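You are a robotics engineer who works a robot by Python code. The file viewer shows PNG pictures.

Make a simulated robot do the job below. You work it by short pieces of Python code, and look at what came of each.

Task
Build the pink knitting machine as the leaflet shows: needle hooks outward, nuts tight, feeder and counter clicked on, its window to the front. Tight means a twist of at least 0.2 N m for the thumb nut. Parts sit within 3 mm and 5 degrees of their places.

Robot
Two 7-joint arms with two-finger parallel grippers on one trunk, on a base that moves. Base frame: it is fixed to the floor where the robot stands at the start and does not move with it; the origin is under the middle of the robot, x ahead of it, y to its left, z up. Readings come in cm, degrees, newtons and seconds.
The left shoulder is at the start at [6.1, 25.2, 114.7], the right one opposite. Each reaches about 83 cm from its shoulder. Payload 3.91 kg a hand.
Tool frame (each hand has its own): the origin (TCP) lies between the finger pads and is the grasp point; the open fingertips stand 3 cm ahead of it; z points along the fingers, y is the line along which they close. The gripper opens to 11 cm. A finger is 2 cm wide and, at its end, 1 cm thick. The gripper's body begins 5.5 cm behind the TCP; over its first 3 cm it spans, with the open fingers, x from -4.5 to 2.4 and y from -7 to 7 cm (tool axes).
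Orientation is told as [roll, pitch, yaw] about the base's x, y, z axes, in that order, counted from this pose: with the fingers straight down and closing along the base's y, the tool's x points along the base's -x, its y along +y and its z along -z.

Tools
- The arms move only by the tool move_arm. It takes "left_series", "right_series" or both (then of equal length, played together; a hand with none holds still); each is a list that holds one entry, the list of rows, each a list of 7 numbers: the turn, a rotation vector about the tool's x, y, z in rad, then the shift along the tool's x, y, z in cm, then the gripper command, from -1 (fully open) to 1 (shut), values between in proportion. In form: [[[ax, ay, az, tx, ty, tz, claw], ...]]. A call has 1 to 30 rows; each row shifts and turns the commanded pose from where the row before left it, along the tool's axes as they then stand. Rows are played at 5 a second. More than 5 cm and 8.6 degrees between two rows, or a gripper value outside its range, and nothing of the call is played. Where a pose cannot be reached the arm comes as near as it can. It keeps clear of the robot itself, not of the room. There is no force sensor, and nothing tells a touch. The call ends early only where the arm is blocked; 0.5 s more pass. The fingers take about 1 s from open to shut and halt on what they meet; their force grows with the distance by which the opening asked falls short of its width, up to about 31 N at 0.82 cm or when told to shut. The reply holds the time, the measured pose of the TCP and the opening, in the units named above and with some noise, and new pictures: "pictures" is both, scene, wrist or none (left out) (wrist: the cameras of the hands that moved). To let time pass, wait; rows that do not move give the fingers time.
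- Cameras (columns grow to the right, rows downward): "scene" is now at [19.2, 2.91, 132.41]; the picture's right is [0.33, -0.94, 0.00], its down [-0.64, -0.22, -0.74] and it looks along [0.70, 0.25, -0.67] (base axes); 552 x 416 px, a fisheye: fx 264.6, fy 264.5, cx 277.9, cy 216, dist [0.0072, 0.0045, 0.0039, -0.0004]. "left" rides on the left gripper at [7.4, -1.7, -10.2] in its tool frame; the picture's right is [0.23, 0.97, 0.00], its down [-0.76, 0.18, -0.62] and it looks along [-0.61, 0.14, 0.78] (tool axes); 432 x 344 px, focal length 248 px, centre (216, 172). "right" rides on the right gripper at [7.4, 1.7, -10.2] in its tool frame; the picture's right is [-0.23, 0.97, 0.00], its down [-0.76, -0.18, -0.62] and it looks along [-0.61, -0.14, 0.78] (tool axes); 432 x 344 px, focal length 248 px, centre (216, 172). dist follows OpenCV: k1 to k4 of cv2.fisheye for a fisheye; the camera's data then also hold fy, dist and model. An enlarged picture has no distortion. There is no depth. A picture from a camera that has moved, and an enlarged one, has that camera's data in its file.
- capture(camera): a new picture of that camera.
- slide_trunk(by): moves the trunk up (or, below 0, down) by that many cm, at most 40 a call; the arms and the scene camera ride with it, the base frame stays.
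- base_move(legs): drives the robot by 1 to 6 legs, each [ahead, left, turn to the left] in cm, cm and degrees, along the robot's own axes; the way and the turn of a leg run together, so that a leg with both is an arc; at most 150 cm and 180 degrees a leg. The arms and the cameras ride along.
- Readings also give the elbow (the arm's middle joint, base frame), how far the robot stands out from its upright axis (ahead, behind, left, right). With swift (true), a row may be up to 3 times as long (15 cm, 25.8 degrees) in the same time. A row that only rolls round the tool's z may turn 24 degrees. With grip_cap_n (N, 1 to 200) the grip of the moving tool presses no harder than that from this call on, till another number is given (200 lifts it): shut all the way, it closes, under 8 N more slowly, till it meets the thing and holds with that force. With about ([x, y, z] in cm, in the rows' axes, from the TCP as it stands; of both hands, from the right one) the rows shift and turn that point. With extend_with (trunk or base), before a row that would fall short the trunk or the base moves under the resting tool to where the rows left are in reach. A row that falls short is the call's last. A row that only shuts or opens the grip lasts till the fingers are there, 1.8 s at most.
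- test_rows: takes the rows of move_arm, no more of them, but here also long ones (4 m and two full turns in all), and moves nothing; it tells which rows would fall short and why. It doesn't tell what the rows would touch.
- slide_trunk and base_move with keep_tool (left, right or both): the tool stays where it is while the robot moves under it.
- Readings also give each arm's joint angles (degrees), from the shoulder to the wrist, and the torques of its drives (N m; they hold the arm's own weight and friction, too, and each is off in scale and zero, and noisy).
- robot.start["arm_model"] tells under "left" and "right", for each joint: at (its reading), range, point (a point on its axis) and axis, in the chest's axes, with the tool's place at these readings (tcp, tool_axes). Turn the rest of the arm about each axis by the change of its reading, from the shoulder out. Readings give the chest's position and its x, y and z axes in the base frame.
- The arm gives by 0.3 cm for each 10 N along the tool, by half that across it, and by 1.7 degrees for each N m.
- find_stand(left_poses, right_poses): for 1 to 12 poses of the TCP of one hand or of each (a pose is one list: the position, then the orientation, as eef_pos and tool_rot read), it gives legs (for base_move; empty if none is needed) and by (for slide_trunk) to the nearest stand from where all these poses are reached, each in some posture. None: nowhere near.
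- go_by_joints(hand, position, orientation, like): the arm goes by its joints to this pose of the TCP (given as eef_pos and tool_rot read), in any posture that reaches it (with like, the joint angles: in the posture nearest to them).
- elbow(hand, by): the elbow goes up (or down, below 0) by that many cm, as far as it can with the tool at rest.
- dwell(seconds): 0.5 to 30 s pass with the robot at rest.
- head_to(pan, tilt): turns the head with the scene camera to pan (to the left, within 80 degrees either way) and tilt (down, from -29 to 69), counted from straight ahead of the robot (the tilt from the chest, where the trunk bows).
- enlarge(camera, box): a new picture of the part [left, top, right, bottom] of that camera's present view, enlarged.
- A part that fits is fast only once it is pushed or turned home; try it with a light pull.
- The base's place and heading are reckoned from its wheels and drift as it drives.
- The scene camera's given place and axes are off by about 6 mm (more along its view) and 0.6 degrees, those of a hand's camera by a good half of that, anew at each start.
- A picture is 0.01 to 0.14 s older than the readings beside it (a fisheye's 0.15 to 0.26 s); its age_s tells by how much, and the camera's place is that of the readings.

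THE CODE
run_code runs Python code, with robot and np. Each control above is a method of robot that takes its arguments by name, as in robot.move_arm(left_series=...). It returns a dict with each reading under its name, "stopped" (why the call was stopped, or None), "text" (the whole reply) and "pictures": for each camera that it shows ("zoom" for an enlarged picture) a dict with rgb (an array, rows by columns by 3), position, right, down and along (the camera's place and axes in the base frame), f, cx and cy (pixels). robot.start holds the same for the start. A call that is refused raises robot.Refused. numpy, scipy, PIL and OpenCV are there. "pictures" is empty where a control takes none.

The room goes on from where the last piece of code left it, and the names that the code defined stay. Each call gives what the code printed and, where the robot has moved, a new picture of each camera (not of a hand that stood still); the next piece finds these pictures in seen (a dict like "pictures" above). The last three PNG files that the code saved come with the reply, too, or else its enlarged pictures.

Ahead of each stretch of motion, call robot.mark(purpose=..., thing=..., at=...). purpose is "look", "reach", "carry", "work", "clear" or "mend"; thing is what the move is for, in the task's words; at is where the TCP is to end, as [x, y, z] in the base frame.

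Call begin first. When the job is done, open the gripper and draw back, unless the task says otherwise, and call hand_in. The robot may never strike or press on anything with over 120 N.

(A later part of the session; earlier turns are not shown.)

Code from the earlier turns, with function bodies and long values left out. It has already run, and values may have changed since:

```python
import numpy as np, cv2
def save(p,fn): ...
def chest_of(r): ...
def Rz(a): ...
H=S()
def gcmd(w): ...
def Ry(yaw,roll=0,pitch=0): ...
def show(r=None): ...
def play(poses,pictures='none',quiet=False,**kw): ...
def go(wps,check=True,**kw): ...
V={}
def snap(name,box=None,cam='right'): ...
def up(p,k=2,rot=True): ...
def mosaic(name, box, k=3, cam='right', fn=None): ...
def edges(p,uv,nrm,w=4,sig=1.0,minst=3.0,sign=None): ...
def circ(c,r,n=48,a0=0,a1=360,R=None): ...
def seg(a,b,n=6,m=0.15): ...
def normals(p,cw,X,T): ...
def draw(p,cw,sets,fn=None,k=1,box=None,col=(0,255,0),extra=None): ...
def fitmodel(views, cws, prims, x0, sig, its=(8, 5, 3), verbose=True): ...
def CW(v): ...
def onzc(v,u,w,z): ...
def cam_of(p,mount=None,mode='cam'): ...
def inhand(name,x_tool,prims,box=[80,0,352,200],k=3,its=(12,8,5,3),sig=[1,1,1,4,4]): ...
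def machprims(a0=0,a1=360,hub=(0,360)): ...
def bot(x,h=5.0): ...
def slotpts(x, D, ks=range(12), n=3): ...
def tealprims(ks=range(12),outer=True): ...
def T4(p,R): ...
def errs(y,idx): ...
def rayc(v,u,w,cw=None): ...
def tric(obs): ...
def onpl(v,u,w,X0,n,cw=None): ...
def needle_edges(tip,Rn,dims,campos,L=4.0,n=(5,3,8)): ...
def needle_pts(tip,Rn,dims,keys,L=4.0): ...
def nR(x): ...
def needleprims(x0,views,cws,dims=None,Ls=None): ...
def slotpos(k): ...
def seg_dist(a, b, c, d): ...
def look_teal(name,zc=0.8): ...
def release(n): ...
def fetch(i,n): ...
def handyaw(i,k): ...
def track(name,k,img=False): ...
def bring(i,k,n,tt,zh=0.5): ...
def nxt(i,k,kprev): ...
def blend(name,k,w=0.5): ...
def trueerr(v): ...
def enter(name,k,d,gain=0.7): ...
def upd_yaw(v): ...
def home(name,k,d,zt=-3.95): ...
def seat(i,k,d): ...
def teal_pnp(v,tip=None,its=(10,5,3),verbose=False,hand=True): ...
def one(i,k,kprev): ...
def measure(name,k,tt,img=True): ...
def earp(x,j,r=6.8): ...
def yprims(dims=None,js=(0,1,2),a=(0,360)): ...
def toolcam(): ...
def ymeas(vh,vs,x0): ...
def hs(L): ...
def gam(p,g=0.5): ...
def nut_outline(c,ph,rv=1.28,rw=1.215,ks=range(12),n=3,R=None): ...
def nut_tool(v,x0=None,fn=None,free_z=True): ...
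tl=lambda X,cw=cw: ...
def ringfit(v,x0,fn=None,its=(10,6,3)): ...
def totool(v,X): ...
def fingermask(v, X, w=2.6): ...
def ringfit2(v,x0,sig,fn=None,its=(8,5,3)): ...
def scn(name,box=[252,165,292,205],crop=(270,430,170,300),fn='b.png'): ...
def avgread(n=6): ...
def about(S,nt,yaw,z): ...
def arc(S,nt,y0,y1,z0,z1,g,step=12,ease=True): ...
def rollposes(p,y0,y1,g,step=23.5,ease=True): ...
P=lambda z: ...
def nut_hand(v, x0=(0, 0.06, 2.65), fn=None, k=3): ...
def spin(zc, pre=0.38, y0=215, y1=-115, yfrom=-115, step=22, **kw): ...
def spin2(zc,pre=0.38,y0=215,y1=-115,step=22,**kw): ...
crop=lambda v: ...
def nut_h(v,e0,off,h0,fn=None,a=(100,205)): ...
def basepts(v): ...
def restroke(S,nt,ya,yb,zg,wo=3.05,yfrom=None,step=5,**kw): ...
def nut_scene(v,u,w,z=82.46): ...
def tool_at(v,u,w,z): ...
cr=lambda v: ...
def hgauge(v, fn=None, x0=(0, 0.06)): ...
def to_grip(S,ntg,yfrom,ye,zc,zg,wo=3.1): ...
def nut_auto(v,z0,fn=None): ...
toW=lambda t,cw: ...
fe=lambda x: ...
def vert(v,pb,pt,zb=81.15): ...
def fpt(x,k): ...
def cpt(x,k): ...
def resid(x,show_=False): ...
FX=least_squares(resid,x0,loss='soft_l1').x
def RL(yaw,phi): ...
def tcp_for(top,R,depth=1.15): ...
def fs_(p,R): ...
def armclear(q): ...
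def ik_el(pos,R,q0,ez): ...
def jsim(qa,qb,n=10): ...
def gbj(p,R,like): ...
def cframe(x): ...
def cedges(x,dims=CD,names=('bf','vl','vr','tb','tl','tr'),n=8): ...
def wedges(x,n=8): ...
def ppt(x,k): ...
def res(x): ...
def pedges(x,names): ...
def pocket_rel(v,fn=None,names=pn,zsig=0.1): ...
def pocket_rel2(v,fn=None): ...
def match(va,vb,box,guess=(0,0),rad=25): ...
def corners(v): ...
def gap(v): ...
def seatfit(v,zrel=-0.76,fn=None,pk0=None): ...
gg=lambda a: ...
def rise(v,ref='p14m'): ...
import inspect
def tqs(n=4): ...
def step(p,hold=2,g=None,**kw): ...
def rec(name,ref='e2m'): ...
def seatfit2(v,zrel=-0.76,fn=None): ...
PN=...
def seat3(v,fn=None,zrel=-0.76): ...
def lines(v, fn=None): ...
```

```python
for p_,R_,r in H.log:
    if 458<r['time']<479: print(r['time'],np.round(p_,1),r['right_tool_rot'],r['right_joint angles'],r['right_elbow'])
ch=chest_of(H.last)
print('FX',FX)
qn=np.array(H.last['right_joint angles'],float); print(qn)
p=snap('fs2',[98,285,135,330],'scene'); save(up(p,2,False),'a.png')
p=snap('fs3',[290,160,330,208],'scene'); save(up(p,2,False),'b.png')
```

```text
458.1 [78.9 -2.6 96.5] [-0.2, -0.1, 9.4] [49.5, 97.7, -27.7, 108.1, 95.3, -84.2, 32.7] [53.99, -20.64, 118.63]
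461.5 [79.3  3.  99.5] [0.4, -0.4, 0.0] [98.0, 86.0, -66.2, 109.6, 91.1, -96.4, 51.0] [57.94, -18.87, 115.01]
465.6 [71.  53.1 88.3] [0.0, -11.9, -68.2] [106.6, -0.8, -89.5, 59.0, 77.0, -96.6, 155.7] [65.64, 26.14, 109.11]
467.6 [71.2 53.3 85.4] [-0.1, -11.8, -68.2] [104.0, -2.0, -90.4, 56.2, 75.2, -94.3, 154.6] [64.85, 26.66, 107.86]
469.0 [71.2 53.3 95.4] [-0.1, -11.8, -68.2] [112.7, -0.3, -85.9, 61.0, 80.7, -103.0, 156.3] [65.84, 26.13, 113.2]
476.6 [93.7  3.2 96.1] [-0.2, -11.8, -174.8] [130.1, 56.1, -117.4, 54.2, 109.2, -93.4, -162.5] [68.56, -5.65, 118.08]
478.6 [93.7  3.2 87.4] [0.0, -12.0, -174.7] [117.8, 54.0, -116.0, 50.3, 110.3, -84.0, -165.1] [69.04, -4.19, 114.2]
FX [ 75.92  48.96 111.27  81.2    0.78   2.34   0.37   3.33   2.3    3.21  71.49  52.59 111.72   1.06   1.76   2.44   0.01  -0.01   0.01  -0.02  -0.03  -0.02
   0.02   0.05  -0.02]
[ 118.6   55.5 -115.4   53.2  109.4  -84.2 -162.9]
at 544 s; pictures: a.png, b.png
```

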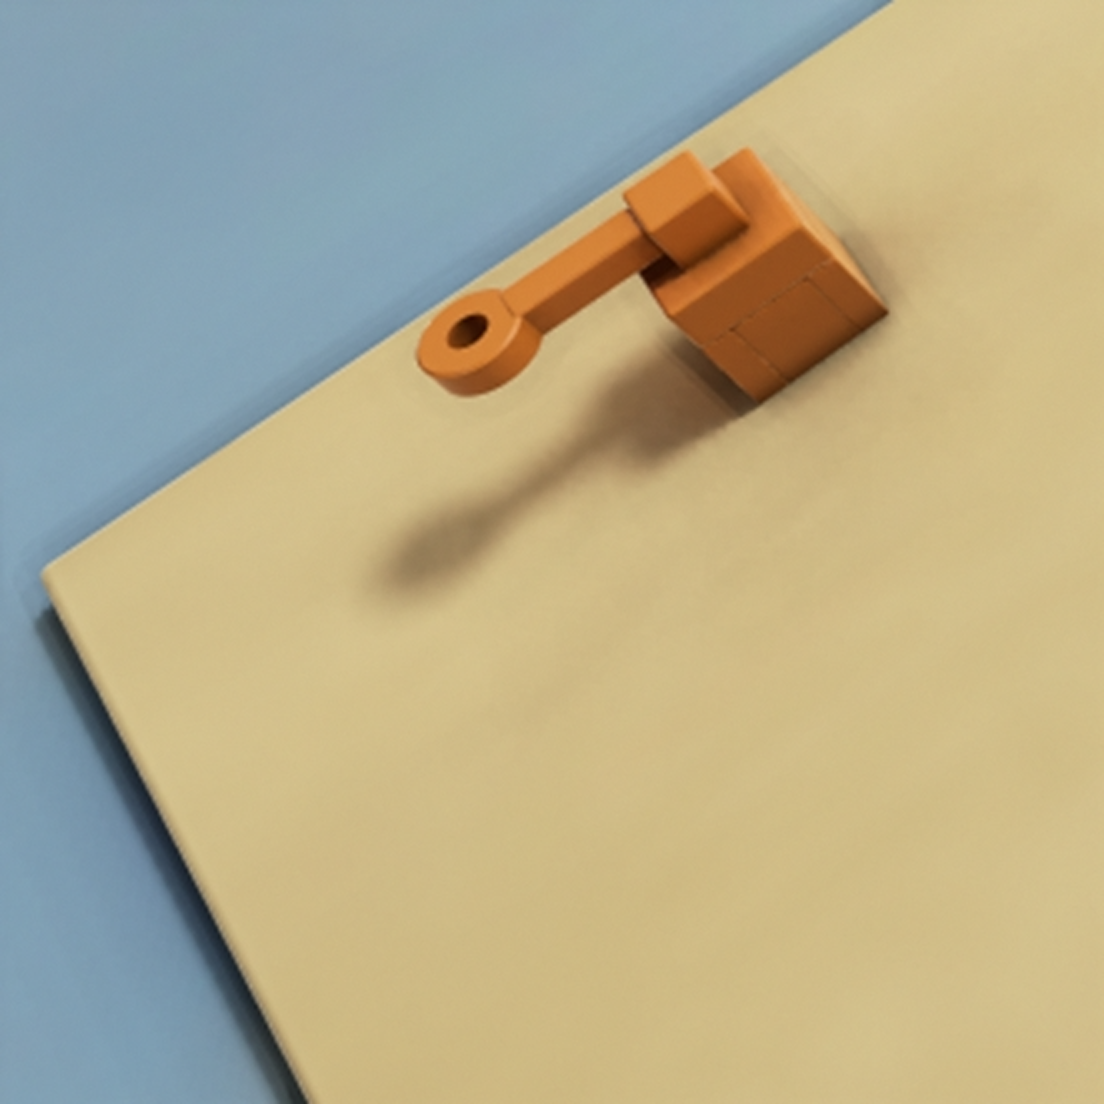

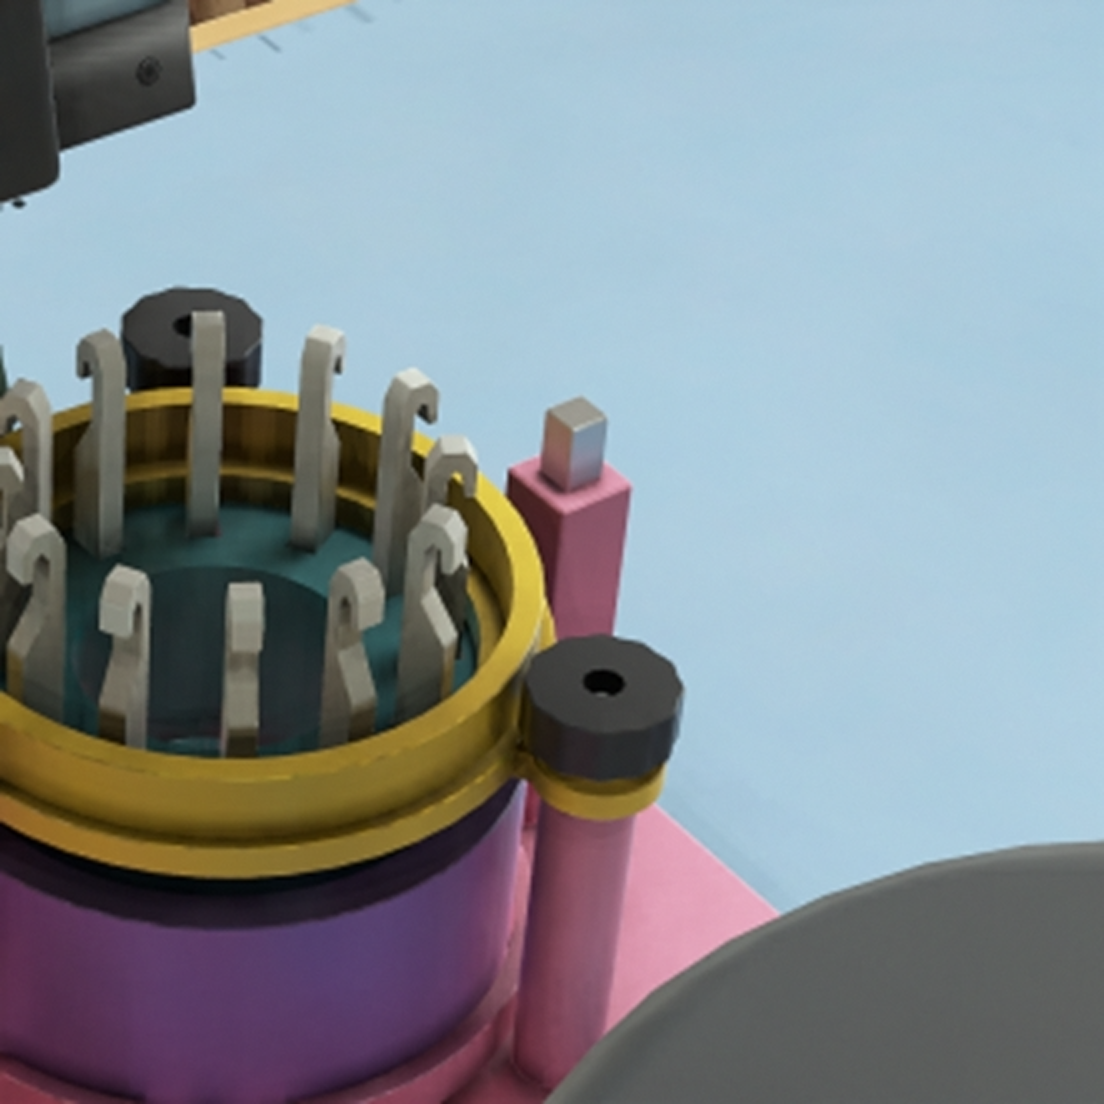

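```python
qa=np.array([130.1,56.1,-117.4,54.2,109.2,-93.4,-162.5])
Pf=np.array([75.85,48.96,88.3])
for ez in (109,111,113):
    qb,e=ik_el(Pf,Ry(111.3),np.array([106.6,-0.8,-89.5,59,77,-96.6,-30.]),ez); print(ez,qb.round(1),round(e,3),round(armclear(qb)[0],1))
qb,e=ik_el(Pf,Ry(111.3),np.array([106.6,-0.8,-89.5,59,77,-96.6,-30.]),111)
jsim(qa,qb)
# and the way back to the peg
Pp=np.array([86.24,-6.45,97.5])
for ez in (116,118,120):
    qc,e=ik_el(Pp,Ry(95.3),np.array([130.1,66.1,-110.4,84.2,109.2,-93.4,-60.5]),ez); print(ez,qc.round(1),round(e,3),round(armclear(qc)[0],1))
    qd,e=ik_el(Pp-[0,0,6],Ry(95.3),qc,ez-2); print('   low',qd.round(1),round(e,3),round(armclear(qd)[0],1))
```

```text
109 [105.3  13.3 -85.9  68.5  79.9 -87.8 -28.7] 0.0 14.4
111 [109.5  13.4 -93.2  68.5  86.  -83.5 -28.2] 0.0 14.8
113 [ 113.6   12.9 -100.4   68.5   92.   -79.1  -28.1] 0.0 15.4
0.0 tcp [93.6  3.2 96.7] lean 12.0 clear 10.9 elbow [ 68.1  -5.6 118.6]
0.1 tcp [94.   7.8 96.1] lean 11.0 clear 10.6 elbow [ 69.1  -3.2 118.4]
0.2 tcp [93.9 12.4 95.4] lean 10.0 clear 10.3 elbow [ 70.   -0.8 118. ]
0.3 tcp [93.3 17.2 94.5] lean 10.0 clear 10.2 elbow [ 70.6   1.7 117.5]
0.4 tcp [92.2 22.  93.5] lean 9.0 clear 10.3 elbow [ 71.    4.3 116.8]
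0.5 tcp [90.7 26.8 92.5] lean 8.0 clear 10.6 elbow [ 71.3   6.8 116. ]
0.6 tcp [88.7 31.5 91.5] lean 7.0 clear 11.1 elbow [ 71.3   9.3 115.2]
0.7 tcp [86.2 36.1 90.5] lean 6.0 clear 11.9 elbow [ 71.1  11.8 114.2]
0.8 tcp [83.2 40.6 89.6] lean 4.0 clear 12.7 elbow [ 70.7  14.3 113.2]
0.9 tcp [79.7 44.9 88.8] lean 2.0 clear 13.7 elbow [ 70.1  16.7 112.1]
1.0 tcp [75.9 49.  88.3] lean 0.0 clear 14.8 elbow [ 69.2  19.  111. ]
116 [ 142.1   85.5 -115.6   87.2   92.   -90.7  -66.4] 0.0 9.4
   low [106.2  85.5 -87.   86.8  89.6 -83.5 -66.5] 0.0 6.8
118 [ 169.5   83.  -147.    87.2   95.8  -86.8  -66.7] 0.011 11.0
   low [ 147.2   84.1 -132.2   86.8   93.7  -79.3  -66.6] 0.0 8.5
120 [ 169.    82.3 -147.    86.7   96.4  -86.6  -66.8] 0.206 11.2
   low [ 159.4   82.2 -147.    86.6   96.4  -76.8  -66.8] 0.071 9.5
at 544 s; pictures: none, as the robot has not moved
```

```python
robot.mark(purpose='reach',thing='feeder',at=[75.85,48.96,84.85])
go([dict(p=[93.5,3.2,90.5],v=3),dict(p=[93.6,3.2,96.0],g=gcmd(3.3))])
jsim(np.array(H.last['right_joint angles'],float),qb,4)
gbj(Pf,Ry(111.3),qb)
mosaic('g1m',[150,50,290,170],6); save(snap('g1s',[98,270,150,330],'scene'),'b.png')
```

```text
t 545.5 pos [93.66  3.17 95.96] rot [-0.1, -12.0, -175.3] grip 3.35 | err [ 0.06 -0.03 -0.04] [0.1  0.01 0.08]
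   q [129.0, 56.4, -115.9, 54.1, 108.5, -93.6, -162.2] elbow [68.27, -5.74, 118.0] tq [16.13, -3.54, 6.44, -2.69, 0.0, -0.25, -0.08] 
0.0 tcp [93.6  3.1 96.4] lean 12.0 clear 10.6 elbow [ 68.1  -5.7 118.2]
0.2 tcp [93.6 14.7 94.7] lean 10.0 clear 10.0 elbow [ 70.3   0.4 117.4]
0.5 tcp [90.7 26.7 92.3] lean 8.0 clear 10.4 elbow [ 71.3   6.7 115.8]
0.8 tcp [84.7 38.4 89.9] lean 5.0 clear 12.2 elbow [ 70.9  13.  113.5]
1.0 tcp [75.9 49.  88.3] lean 0.0 clear 14.8 elbow [ 69.2  19.  111. ]
t 549.1 pos [75.8  49.01 88.38] rot [0.0, 0.0, 111.2] grip 3.35 | err [-0.05  0.05  0.08] [ 0.   0.  -0.1]
   q [109.0, 13.2, -92.1, 68.3, 85.3, -84.2, -28.2] elbow [69.54, 18.76, 110.79] tq [20.0, -0.2, 7.79, -0.38, -0.08, -0.11, -0.04]
at 549 s; pictures: scene, right, g1m.png, b.png
```

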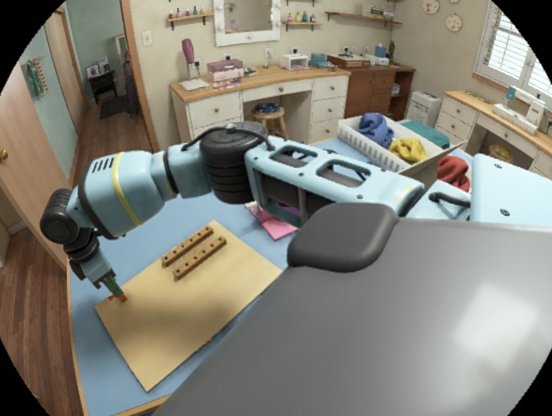

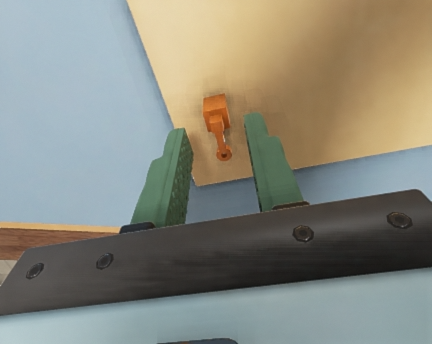

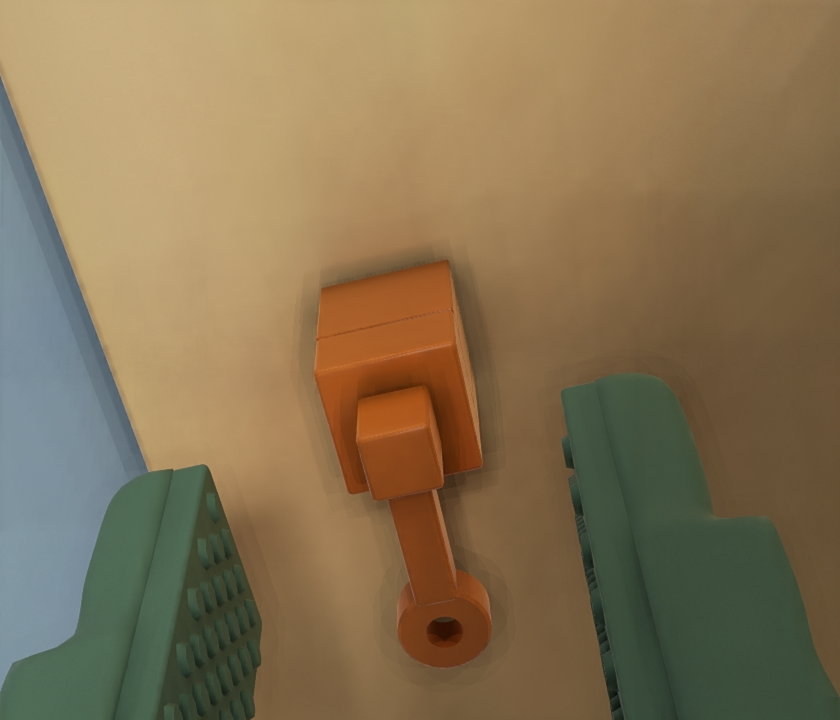

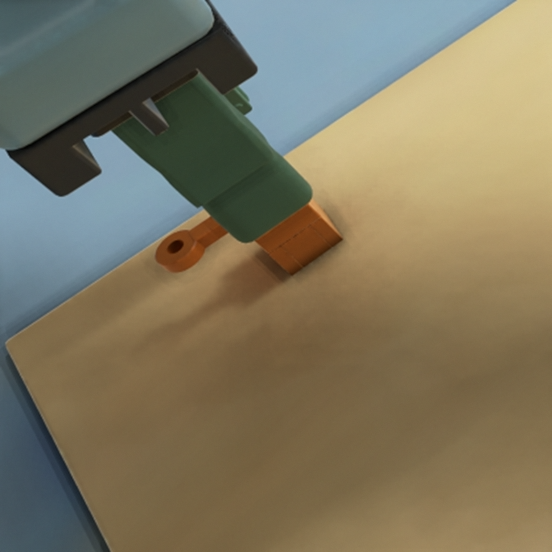

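```python
FD=np.array([0.78,2.34,0.37,3.33,2.3,3.21,0.45,1.45])  # half side, block h, post half, post top, eye dist, eye top, eye r, seam h
def fedges(x,names=('bo','vl','vr','seam','to','tl','tr','pt','eye'),D=None):
    D=FD if D is None else D
    c,Rm=cframe(x); h,Hh,hp,Hp,de,He,re,hs_=D
    E={'bo':[((-h,-h,0),(-h,h,0),8)],'vl':[((-h,-h,0),(-h,-h,Hh),6)],'vr':[((-h,h,0),(-h,h,Hh),6)],'seam':[((-h,-h,hs_),(-h,h,hs_),6)],
       'to':[((-h,-h,Hh),(-h,h,Hh),6)],'tl':[((-h,-h,Hh),(h,-h,Hh),6)],'tr':[((-h,h,Hh),(h,h,Hh),6)],'br':[((-h,h,0),(h*0.3,h,0),6)],
       'pt':[((hp,-hp,Hp),(-hp,-hp,Hp),4),((hp,hp,Hp),(-hp,hp,Hp),4),((-hp,-hp,Hp),(-hp,hp,Hp),4)]}
    L=[]
    for k in names:
        if k=='eye': L.append(circ(c+Rm@np.array([de,0,He]),re,14,-110,110,Rm))
        else:
            for a,b,n in E[k]: L.append(seg(c+Rm@np.array(a),c+Rm@np.array(b),n,0.15))
    return np.vstack([l[0] for l in L]),np.vstack([l[1] for l in L])
v='g1m'; V[v+'g']=gam(V[v],0.6); cw=CW(v)
c=onzc(v,385,275,81.2)+Rz(111.3)@np.array([0.78,0,0]); print(c)
nm=('bo','vl','vr','to','tl','tr','pt','eye')
xf=fitmodel([v+'g'],[cw],[(lambda x:fedges(x[:6],nm,x[6:]),)],[*c[:2],81.2,0,0,111.3,*FD],[.3,.3,.01,.01,.01,2,.03,.05,.03,.05,.05,.05,.05,.01],its=(10,6,3,3))
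draw(V[v+'g'],cw,[fedges(xf[:6],nm+('seam','br'),xf[6:])[0]],'a.png',2,box=[250,220,560,700])
print('feeder in tool',totool(v,xf[:3]).round(3),'top',totool(v,xf[:3]+[0,0,2.34]).round(3))
```

```text
[75.82 48.98 81.2 ]
fit [ 75.82  48.97  81.2   -0.     0.   111.26   0.78   2.46   0.39   3.47   2.28   3.23   0.54   1.45] | 0.3(64)
feeder in tool [-0.06  0.04  7.12] top [-0.06  0.04  4.78]
at 549 s; pictures: a.png
```

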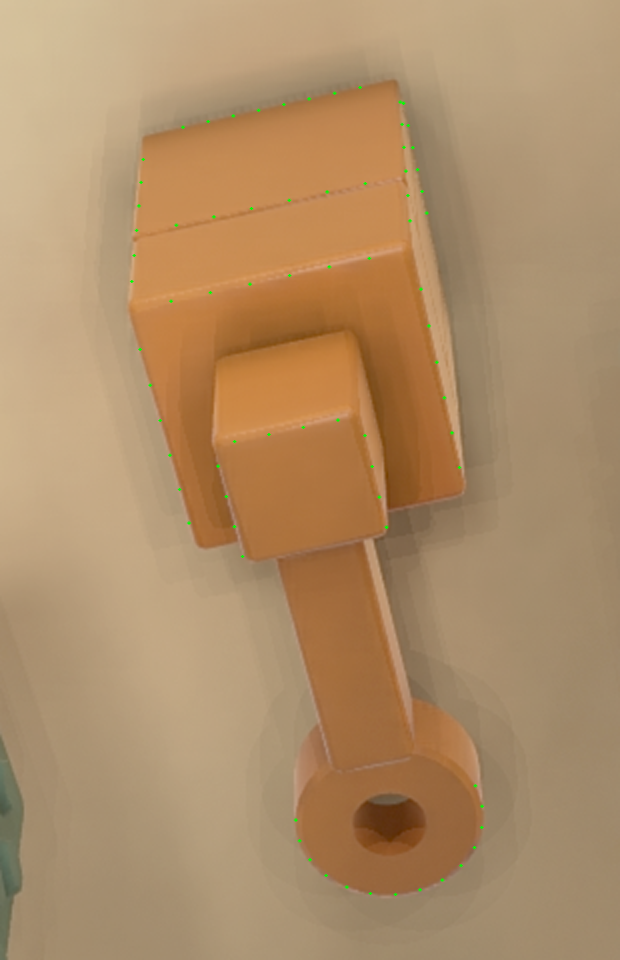

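```python
FD=xf[6:].copy()
robot.mark(purpose='reach',thing='feeder',at=[75.83,48.98,84.85])
go([dict(p=[75.84,48.98,84.85],g=gcmd(2.4),v=1.5)],quiet=True)
play([(H.pos,H.R,1.0)])
mosaic('g2m',[160,70,280,200],6)
v='g2m'; V[v+'g']=gam(V[v],0.6); cw=CW(v)
xf2=fitmodel([v+'g'],[cw],[(lambda x:fedges(x,('bo','seam','to','pt','vl','vr')),)],xf[:6],[.3,.3,.1,1,1,2],its=(14,8,4,3))
draw(V[v+'g'],cw,[fedges(xf2)[0]],'a.png',1.5)
print('feeder in tool',totool(v,xf2[:3]).round(3))
```

```text
t 551.0 pos [75.72 49.02 84.78] rot [0.0, 0.1, 111.2] grip 1.57 | err [-0.12  0.04 -0.07] [-0.09 -0.04 -0.1 ]
   q [105.6, 12.5, -93.0, 66.5, 82.9, -81.4, -28.9] elbow [68.9, 18.96, 108.79] tq [20.07, -0.09, 7.27, 0.25, 0.05, -0.11, -0.09] 
fit [ 75.69  48.85  81.17   0.54  -0.01 112.25] | 0.5(38)
feeder in tool [-0.02  0.09  3.52]
at 551 s; pictures: scene, right, g2m.png, a.png
```

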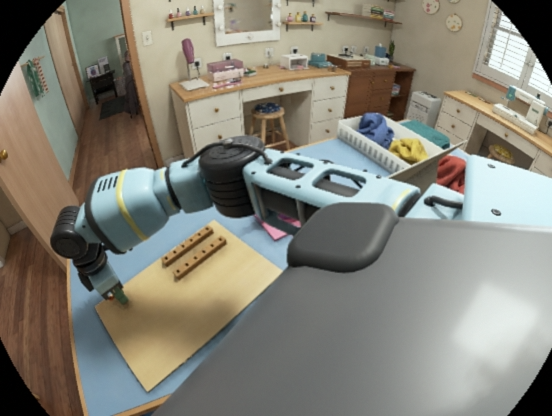

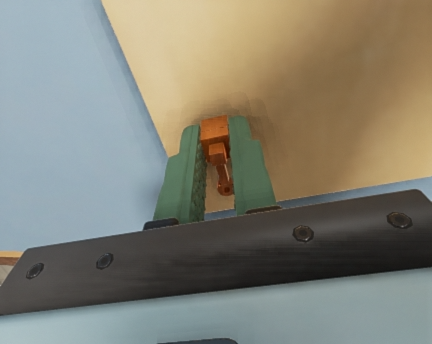

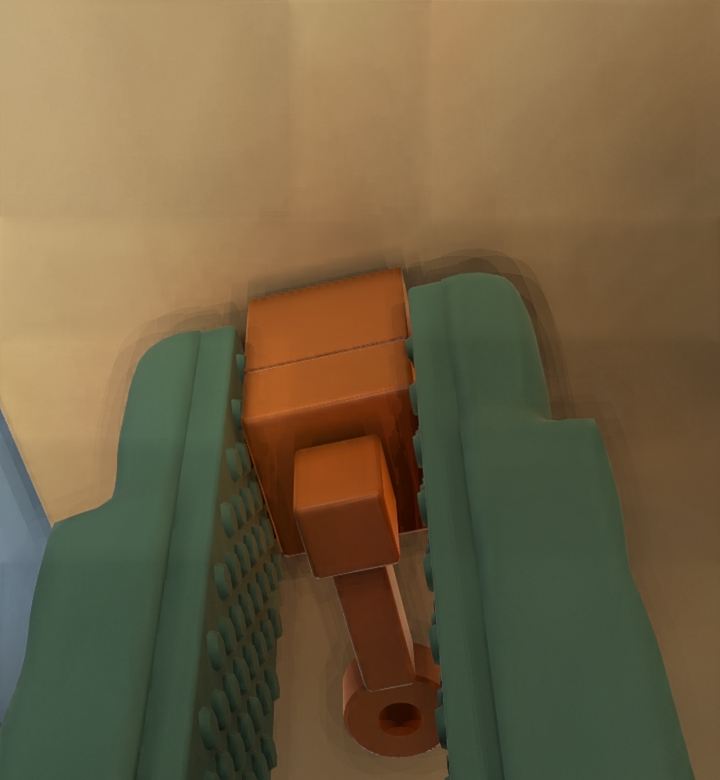

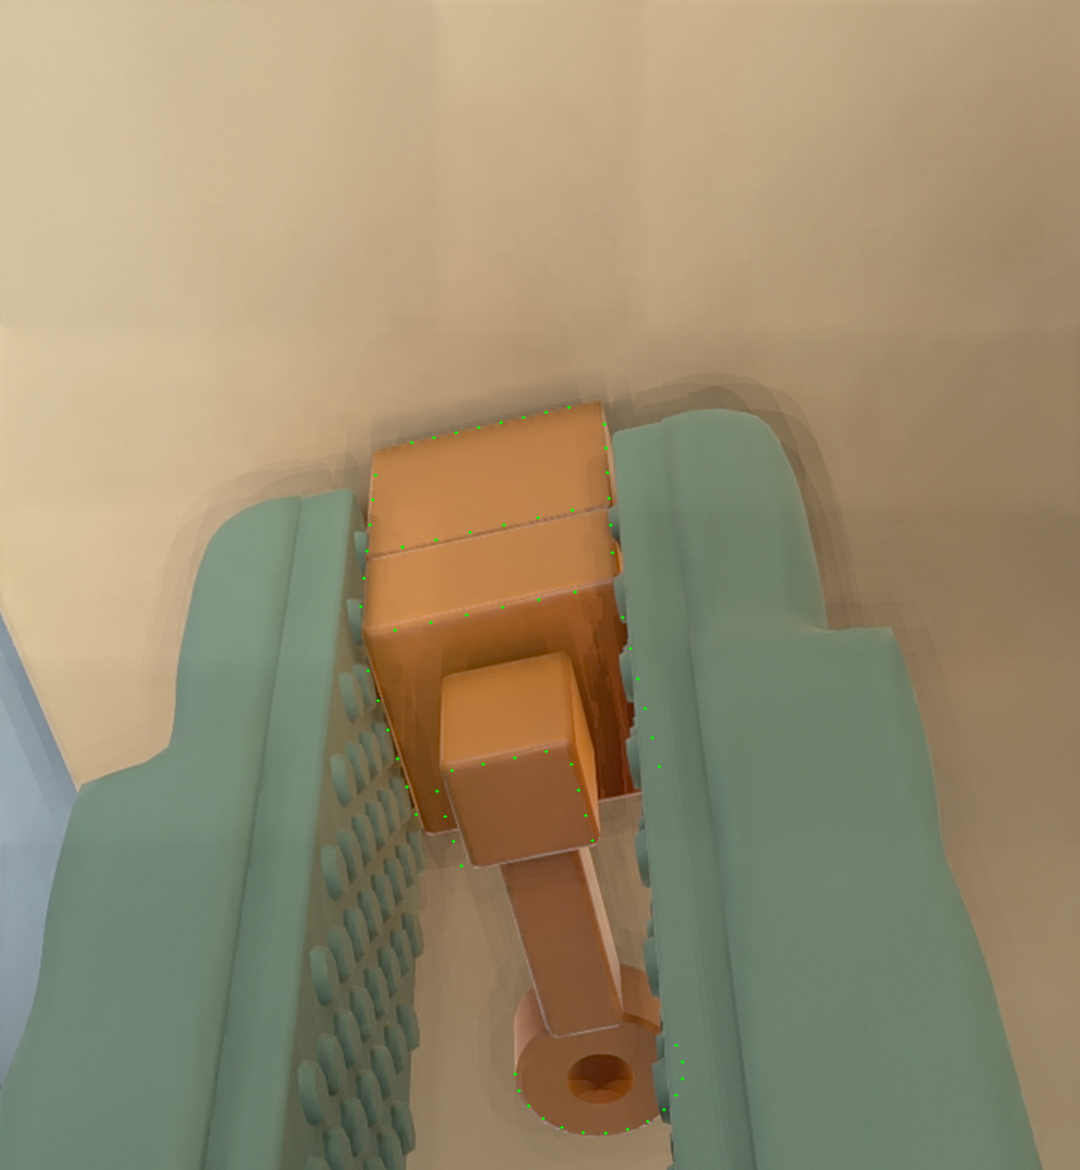

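```python
FinT=totool('g2m',xf2[:3])
qa=np.array([113.,13.5,-90,70,86,-92,-27.]); qa,e=ik_el(np.array([76.2,48.,96]),Ry(111.3),qa,114); print(qa.round(1),e)
Pp=np.array([86.24,-6.45,98.5])
for ez in (117,118):
    qc,e=ik_el(Pp,Ry(95.3),np.array([130.1,66.1,-110.4,84.2,109.2,-93.4,-60.5]),ez); print(ez,qc.round(1),round(e,3),round(armclear(qc)[0],1))
qc,e=ik_el(Pp,Ry(95.3),np.array([130.1,66.1,-110.4,84.2,109.2,-93.4,-60.5]),117)
jsim(qa,qc,14)
```

```text
[114.1  15.8 -86.8  72.   87.6 -92.1 -27.6] 1.272949823904223e-05
117 [ 158.4   84.5 -132.1   87.1   93.7  -90.6  -66.5] 0.001 10.4
118 [ 170.    83.  -145.8   87.1   95.8  -88.5  -66.7] 0.001 11.2
0.0 tcp [76.2 48.  96. ] lean 0.0 clear 14.9 elbow [ 69.9  17.8 114. ]
0.1 tcp [79.8 44.2 97.2] lean 3.0 clear 14.0 elbow [ 70.6  15.  115.6]
0.1 tcp [83.  40.2 98.5] lean 6.0 clear 13.3 elbow [ 71.   12.2 117.2]
0.2 tcp [85.8 35.9 99.8] lean 9.0 clear 12.8 elbow [ 71.1   9.3 118.6]
0.3 tcp [ 88.1  31.5 101. ] lean 10.0 clear 12.6 elbow [ 70.9   6.3 119.8]
0.4 tcp [ 89.8  26.9 102.1] lean 12.0 clear 12.5 elbow [ 70.4   3.3 120.8]
0.4 tcp [ 91.1  22.3 103.1] lean 13.0 clear 12.7 elbow [ 69.7   0.3 121.6]
0.5 tcp [ 91.8  17.7 103.7] lean 13.0 clear 13.0 elbow [ 68.7  -2.6 122.1]
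0.6 tcp [ 92.1  13.3 104.1] lean 13.0 clear 13.4 elbow [ 67.5  -5.4 122.3]
0.6 tcp [ 92.    9.  104.1] lean 12.0 clear 13.6 elbow [ 66.2  -8.1 122.2]
0.7 tcp [ 91.4   5.1 103.7] lean 10.0 clear 13.7 elbow [ 64.7 -10.7 121.8]
0.8 tcp [ 90.5   1.5 103. ] lean 9.0 clear 13.5 elbow [ 63. -13. 121.]
0.9 tcp [ 89.3  -1.7 101.8] lean 6.0 clear 13.0 elbow [ 61.3 -15.2 120. ]
0.9 tcp [ 87.8  -4.4 100.3] lean 3.0 clear 12.0 elbow [ 59.6 -17.  118.6]
1.0 tcp [86.2 -6.4 98.5] lean 0.0 clear 10.4 elbow [ 57.9 -18.6 117. ]
at 551 s; pictures: none, as the robot has not moved
```

```python
robot.mark(purpose='carry',thing='feeder',at=[86.24,-6.45,92.5])
go([dict(p=[76.0,48.6,92.0],v=3)])
Pp=np.array([86.15,-6.42,96.0])
qc,e=ik_el(Pp,Ry(95.3),qc,115.8); print(qc.round(1),e)
jsim(np.array(H.last['right_joint angles'],float),qc,8)
```

```text
t 552.2 pos [75.98 48.44 91.79] rot [0.1, 0.1, 111.2] grip 1.58 | err [-0.02 -0.16 -0.21] [-0.13  0.06 -0.1 ]
   q [110.9, 14.6, -89.0, 70.7, 85.7, -88.4, -27.6] elbow [69.62, 18.29, 112.22] tq [20.97, -0.1, 8.32, -0.84, 0.02, -0.07, -0.13] 
[ 141.5   85.6 -117.5   87.6   92.   -88.3  -66.3] 0.0003701837754042806
0.0 tcp [75.8 48.5 91.9] lean 0.0 clear 14.7 elbow [ 69.6  18.4 112. ]
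0.1 tcp [81.7 41.9 93.4] lean 4.0 clear 12.6 elbow [ 70.9  13.4 114.1]
0.2 tcp [86.3 34.6 95.2] lean 7.0 clear 11.1 elbow [ 71.3   8.3 115.9]
0.4 tcp [89.5 27.  96.8] lean 8.0 clear 10.3 elbow [ 70.8   3.  117.4]
0.5 tcp [91.3 19.3 98. ] lean 9.0 clear 10.6 elbow [ 69.5  -2.1 118.4]
0.6 tcp [91.7 11.8 98.6] lean 8.0 clear 11.1 elbow [ 67.5  -7.  118.8]
0.8 tcp [90.9  4.8 98.6] lean 7.0 clear 11.2 elbow [ 64.7 -11.5 118.5]
0.9 tcp [88.9 -1.3 97.7] lean 4.0 clear 10.8 elbow [ 61.5 -15.4 117.5]
1.0 tcp [86.1 -6.4 96. ] lean 0.0 clear 9.0 elbow [ 57.9 -18.7 115.8]
at 552 s; pictures: scene, right
```

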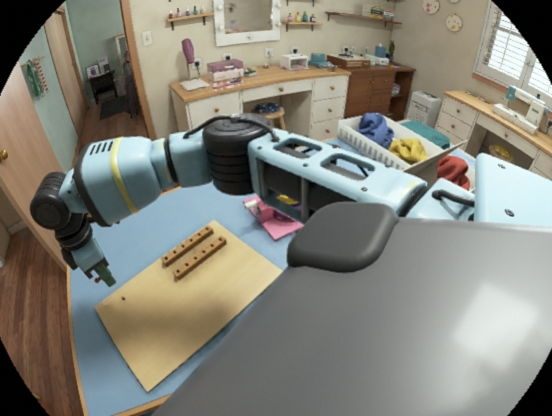

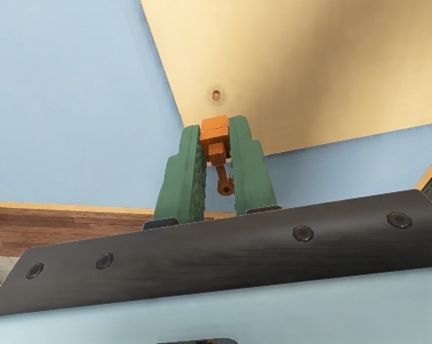

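```python
gbj(Pp,Ry(95.3),qc)
mosaic('g3m',[160,50,280,170],6); save(up(snap('g3s',[290,150,330,198],'scene'),2,False),'b.png')
print(armclear(np.array(H.last['right_joint angles'],float))[0])
```

```text
t 555.5 pos [86.11 -6.41 95.92] rot [-0.1, 0.0, 95.4] grip 1.57 | err [-0.04  0.01 -0.08] [ 0.01 -0.1   0.1 ]
   q [129.5, 86.1, -105.4, 87.9, 91.0, -88.7, -66.3] elbow [57.83, -18.76, 115.46] tq [8.66, -4.32, 8.85, -0.8, -0.04, -0.02, -0.04] 
8.421854766020981
at 556 s; pictures: scene, right, g3m.png, b.png
```

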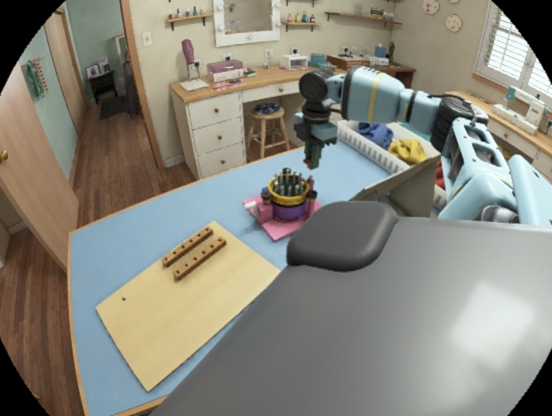

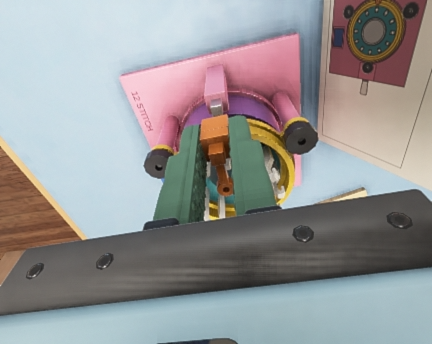

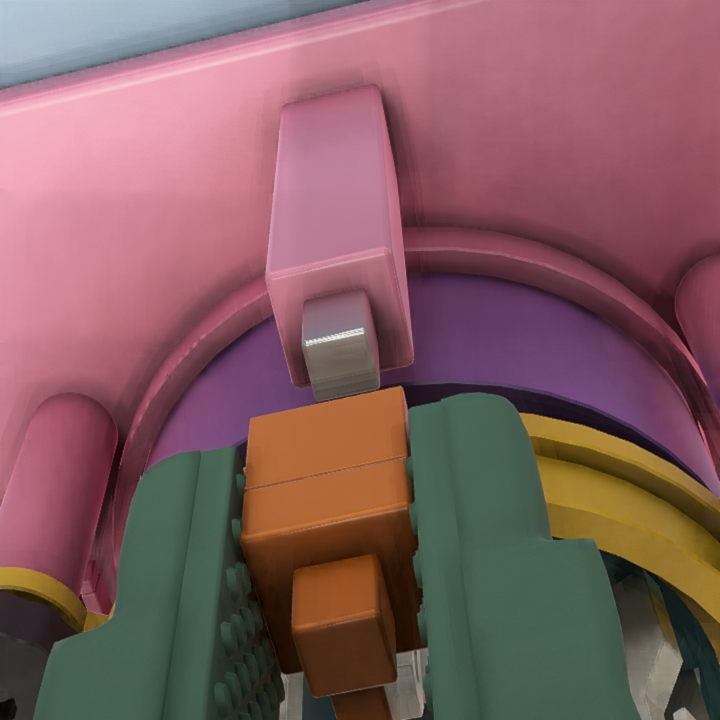

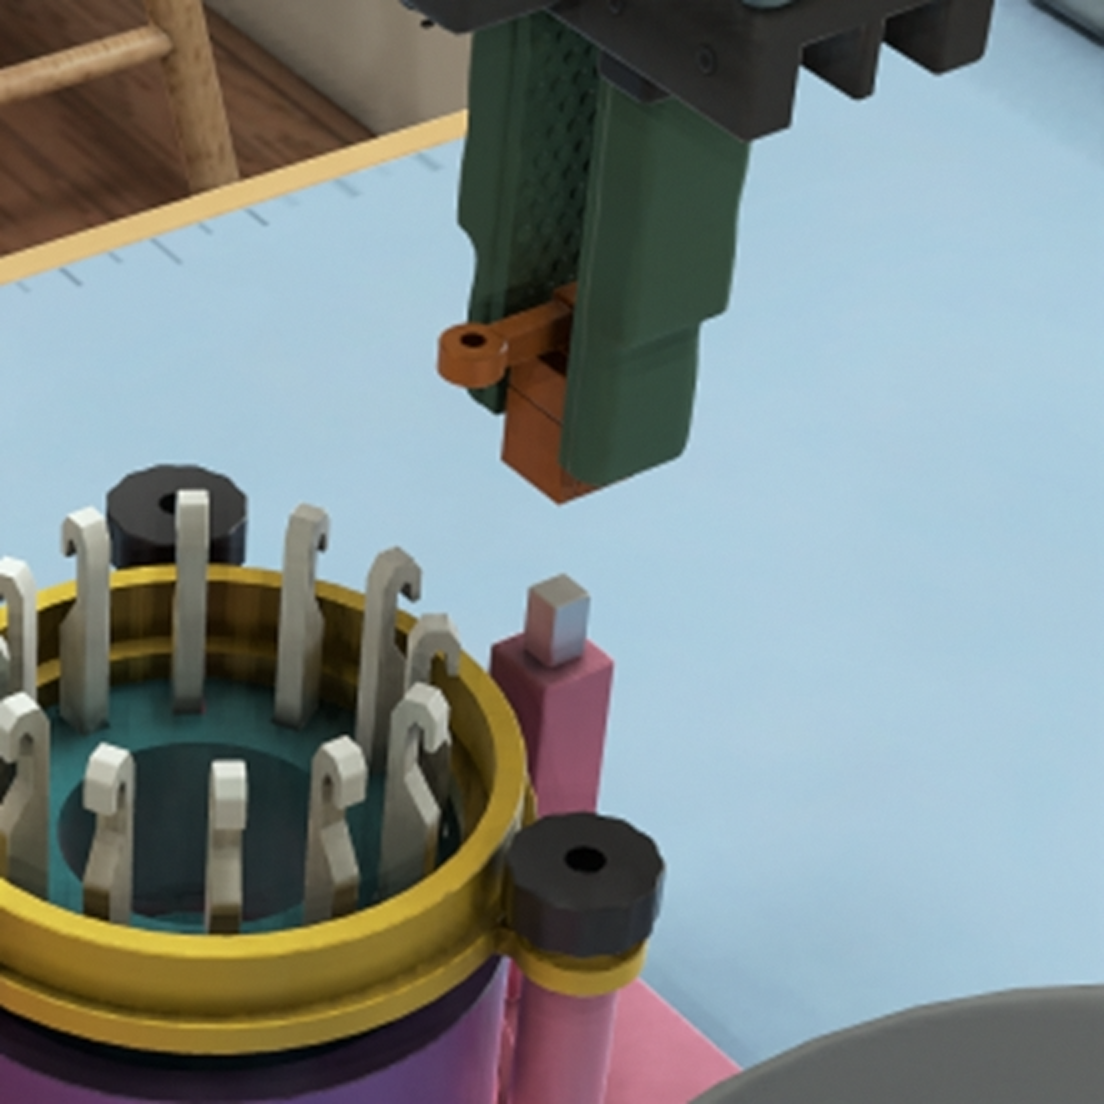

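```python
def postedges(x,view):
    # x: top centre(3), yaw, half, peg half, peg h, post h
    c=np.array(x[:3]); Rm=Rz(x[3]); h,hp,Hp,Hh=x[4:8]
    if view=='h':
        E=[((-h,-h,-Hh),(-h,h,-Hh),6),((-h,-h,-Hh),(-h,-h,0),12),((-h,h,-Hh),(-h,h,0),12),((-h,-h,0),(-h,h,0),6),((-h,-h,0),(h,-h,0),6),((-h,h,0),(h,h,0),6),
           ((-hp,-hp,0),(-hp,hp,0),4),((-hp,-hp,0),(-hp,-hp,Hp),4),((-hp,-hp,Hp),(hp,-hp,Hp),4),((-hp,hp,Hp),(hp,hp,Hp),4)]
    elif view=='h2':
        E=[((-h,-h,-Hh),(-h,h,-Hh),6),((-h,-h,-Hh),(-h,-h,0),12),((-h,h,-Hh),(-h,h,0),12),((-h,-h,0),(-h,h,0),6)]
    elif view=='s':
        E=[((h,h,0),(h,h,-3),8),((-h,h,0),(-h,h,-3),8),((h,-h,0),(h,h,0),5),((h,h,0),(-h,h,0),5),((h,-h,0),(h,-h,-0.7),3),
           ((hp,-hp,0),(hp,-hp,Hp),5),((-hp,hp,0),(-hp,hp,Hp),5),((hp,-hp,Hp),(-hp,-hp,Hp),4),((-hp,-hp,Hp),(-hp,hp,Hp),4)]
    elif view=='s2':
        E=[((h,h,0),(h,h,-3),8),((-h,h,0),(-h,h,-3),8),((h,-h,0),(h,h,0),5),((h,h,0),(-h,h,0),5),((h,-h,0),(h,-h,-0.7),3)]
    L=[seg(c+Rm@np.array(a),c+Rm@np.array(b),n,0.12) for a,b,n in E]
    return np.vstack([l[0] for l in L]),np.vstack([l[1] for l in L])
def fedges_s(x):
    c,Rm=cframe(x); h=FD[0]
    E=[((h,-h,0),(h,h,0),6),((h,-h,0),(h,-h,1.2),6),((h,h,0),(0.0,h,0),4),((h,-h,FD[7]),(h,h*0.6,FD[7]),5)]
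    L=[seg(c+Rm@np.array(a),c+Rm@np.array(b),n,0.12) for a,b,n in E]
    return np.vstack([l[0] for l in L]),np.vstack([l[1] for l in L])
v='g3m'; V[v+'g']=gam(V[v],0.7); cw=CW(v)
c=onzc(v,326,263,88.9)+Rz(95.3)@np.array([0.78,0,0]); print(c)
xp=fitmodel([v+'g'],[cw],[(lambda x:postedges(x,'h'),)],[*c,95.3,0.78,0.35,1.07,7.35],[.3,.3,.2,1.5,.02,.03,.1,.3],its=(10,6,3,3))
c=toW(FinT,cw)
xf3=fitmodel([v+'g'],[cw],[(lambda x:fedges(x,('bo','seam','to','vl','vr')),)],[*c,0,0,95.4],[.2,.2,.03,.4,.4,.7],its=(8,4,3))
draw(V[v+'g'],cw,[postedges(xp,'h')[0],fedges(xf3,('bo','seam','to','vl','vr','pt'))[0]],'a.png',2,box=[200,60,480,620])
print('post-feeder',(xp[:3]-xf3[:3]).round(3),'yaw',xp[3]-xf3[5], 'FinT',totool(v,xf3[:3]).round(3))
vs='g3s'; cs=CW(vs); V[vs+'g']=gam(V[vs],0.7)
draw(V[vs+'g'],cs,[postedges(xp,'s')[0],fedges_s(xf3)[0]],'b.png',5,box=[210,160,360,420])
```

```text
[86.12 -6.68 88.9 ]
fit [86.09 -6.65 88.99 95.78  0.78  0.41  1.13  7.34] | 0.4(57)
fit [86.11 -6.57 92.4  -0.42  0.28 95.55] | 0.4(32)
post-feeder [-0.03 -0.08 -3.42] yaw 0.22640312583513378 FinT [-0.    0.06  3.51]
at 556 s; pictures: a.png, b.png
```

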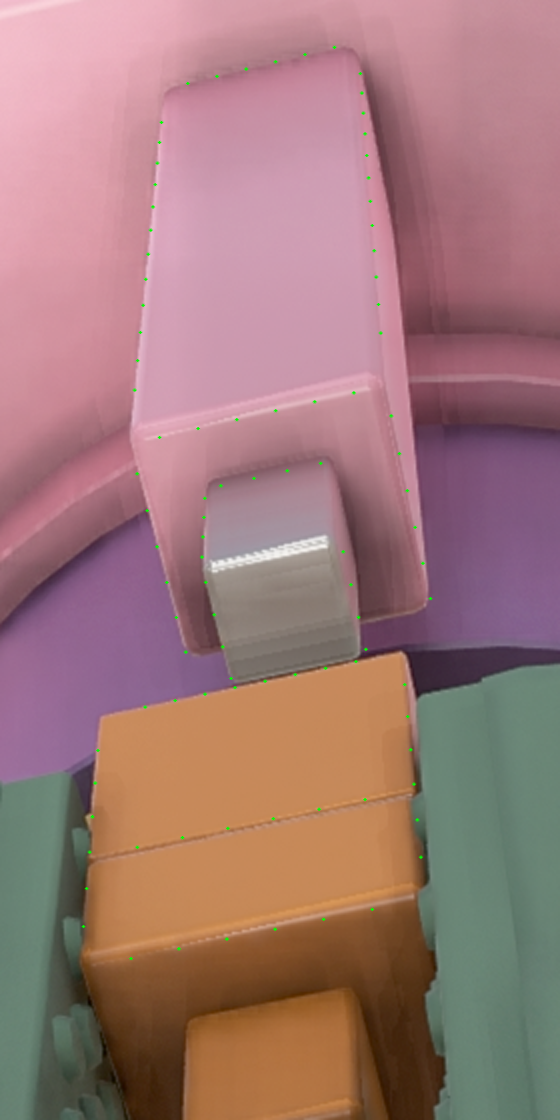

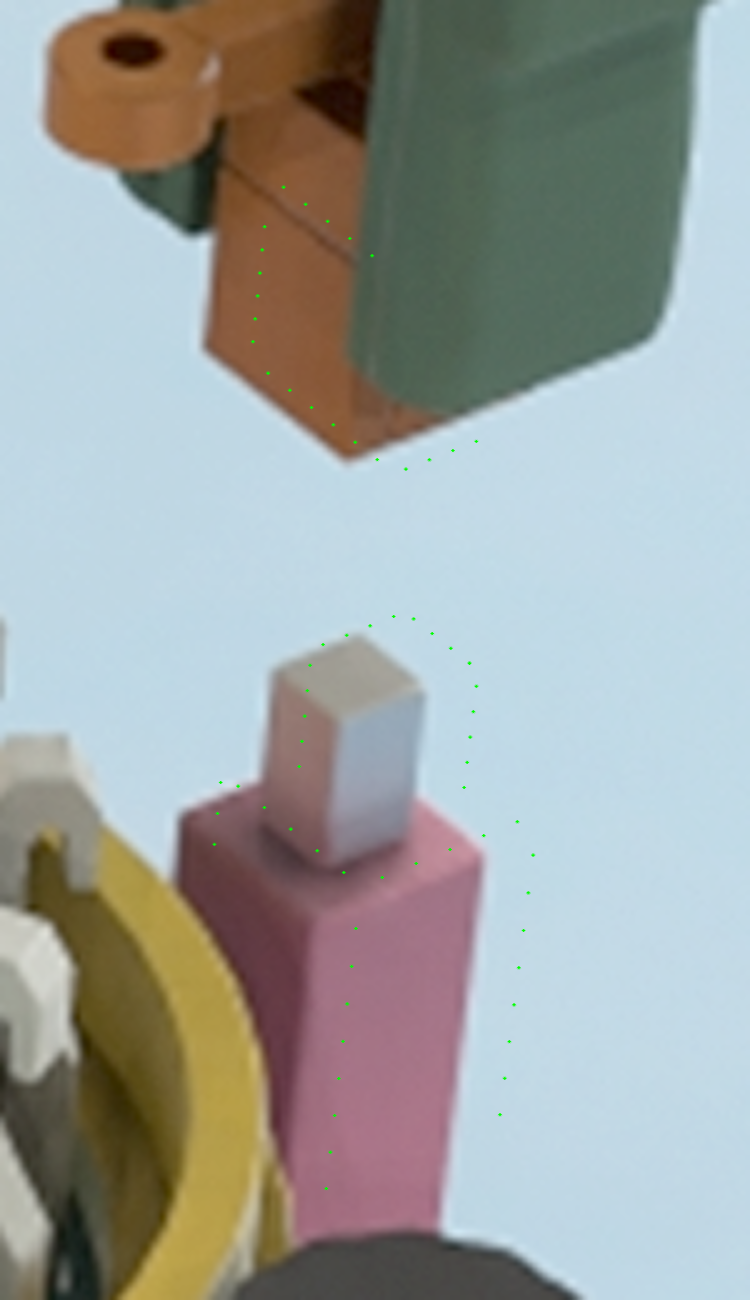

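```python
def joint(vh,vs,x0,hk='h',sk='s',fn=True,its=(8,5,3,3)):
    # x: post(8), feeder(6), scene offset(3)
    gh,gs_=vh+'g',vs+'g'; V[gh]=gam(V[vh],0.7); V[gs_]=gam(V[vs],0.7); cw,cs=CW(vh),CW(vs)
    off=lambda XT,x:(XT[0]+x[14:17],XT[1])
    pr=[(lambda x:postedges(x[:8],hk),{gh}),(lambda x:fedges(x[8:14],('bo','seam','to','vl','vr')),{gh}),(lambda x:off(postedges(x[:8],sk),x),{gs_}),(lambda x:off(fedges_s(x[8:14]),x),{gs_})]
    x=fitmodel([gh,gs_],[cw,cs],pr,x0,[.3,.3,.3,1.5,.02,.03,.1,.3,.2,.2,.03,.3,.3,.7,.5,.5,.5],its=its)
    if fn:
        a=draw(V[gh],cw,[p_[0](x)[0] for p_ in pr[:2]],None,2,box=[200,60,480,620]); b=draw(V[gs_],cs,[p_[0](x)[0] for p_ in pr[2:]],None,4,box=[210,150,360,430])
        save(np.hstack([a,b[:a.shape[0]]]),'a.png')
    print('post-feeder',(x[:3]-x[8:11]).round(3),'yaw',round(x[3]-x[13],2),'FinT',totool(vh,x[8:11]).round(3)); return x
so=(cs[1]@np.array([-9,0,0]))*65/V['g3s']['f']; print(so)
x0=np.r_[xp,xf3,so]; x0[2]-=0.1; x0[1]+=0.05; x0[5]=0.37
J1=joint('g3m','g3s',x0,its=(7,5,3,3))
```

```text
[ 0.13  0.25 -0.  ]
fit [86.08 -6.62 88.9  96.49  0.79  0.41  1.01  7.21 86.12 -6.57 92.41 -0.67  0.31 95.35  0.08  0.32  0.11] | 0.4(59) 0.3(32) 0.5(42) 0.5(21)
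post-feeder [-0.04 -0.05 -3.5 ] yaw 1.14 FinT [-0.    0.05  3.51]
at 556 s; pictures: a.png
```

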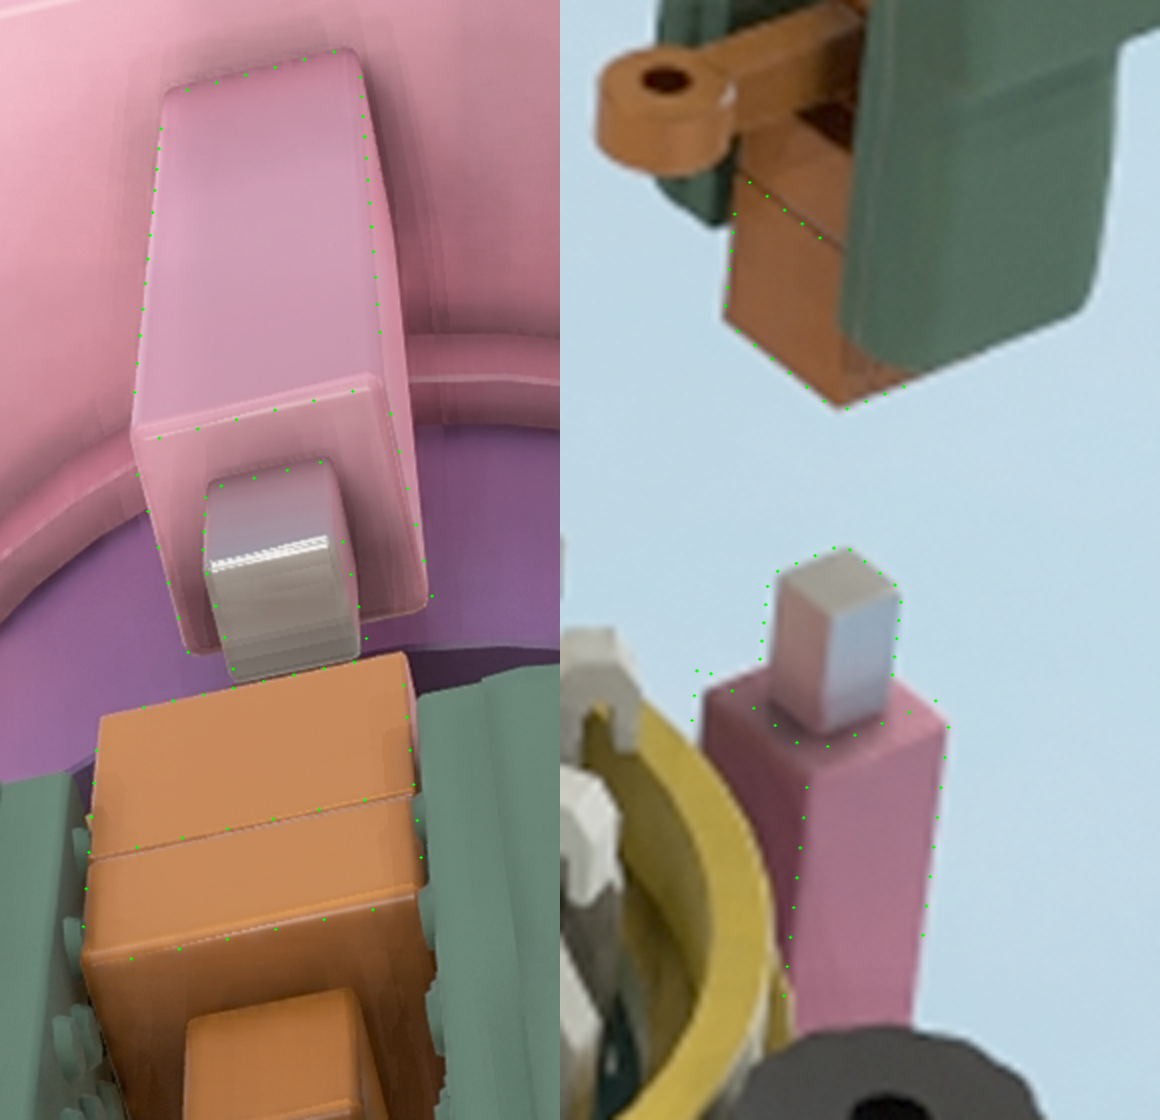

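```python
x0=J1.copy(); x0[:8]=[86.07,-6.52,88.7,95.4,0.78,0.38,1.22,7.1]; x0[14:]=[0.08,0.30,0.11]
J1=joint('g3m','g3s',x0,its=(4,4,3,3))
```

```text
fit [86.09 -6.56 88.77 95.92  0.79  0.41  1.18  7.21 86.13 -6.56 92.39 -0.8   0.33 95.29 -0.62  0.8   0.69] | 0.4(60) 0.3(32) 0.5(40) 0.3(21)
post-feeder [-0.04  0.   -3.62] yaw 0.64 FinT [-0.01  0.05  3.52]
at 556 s; pictures: a.png
```

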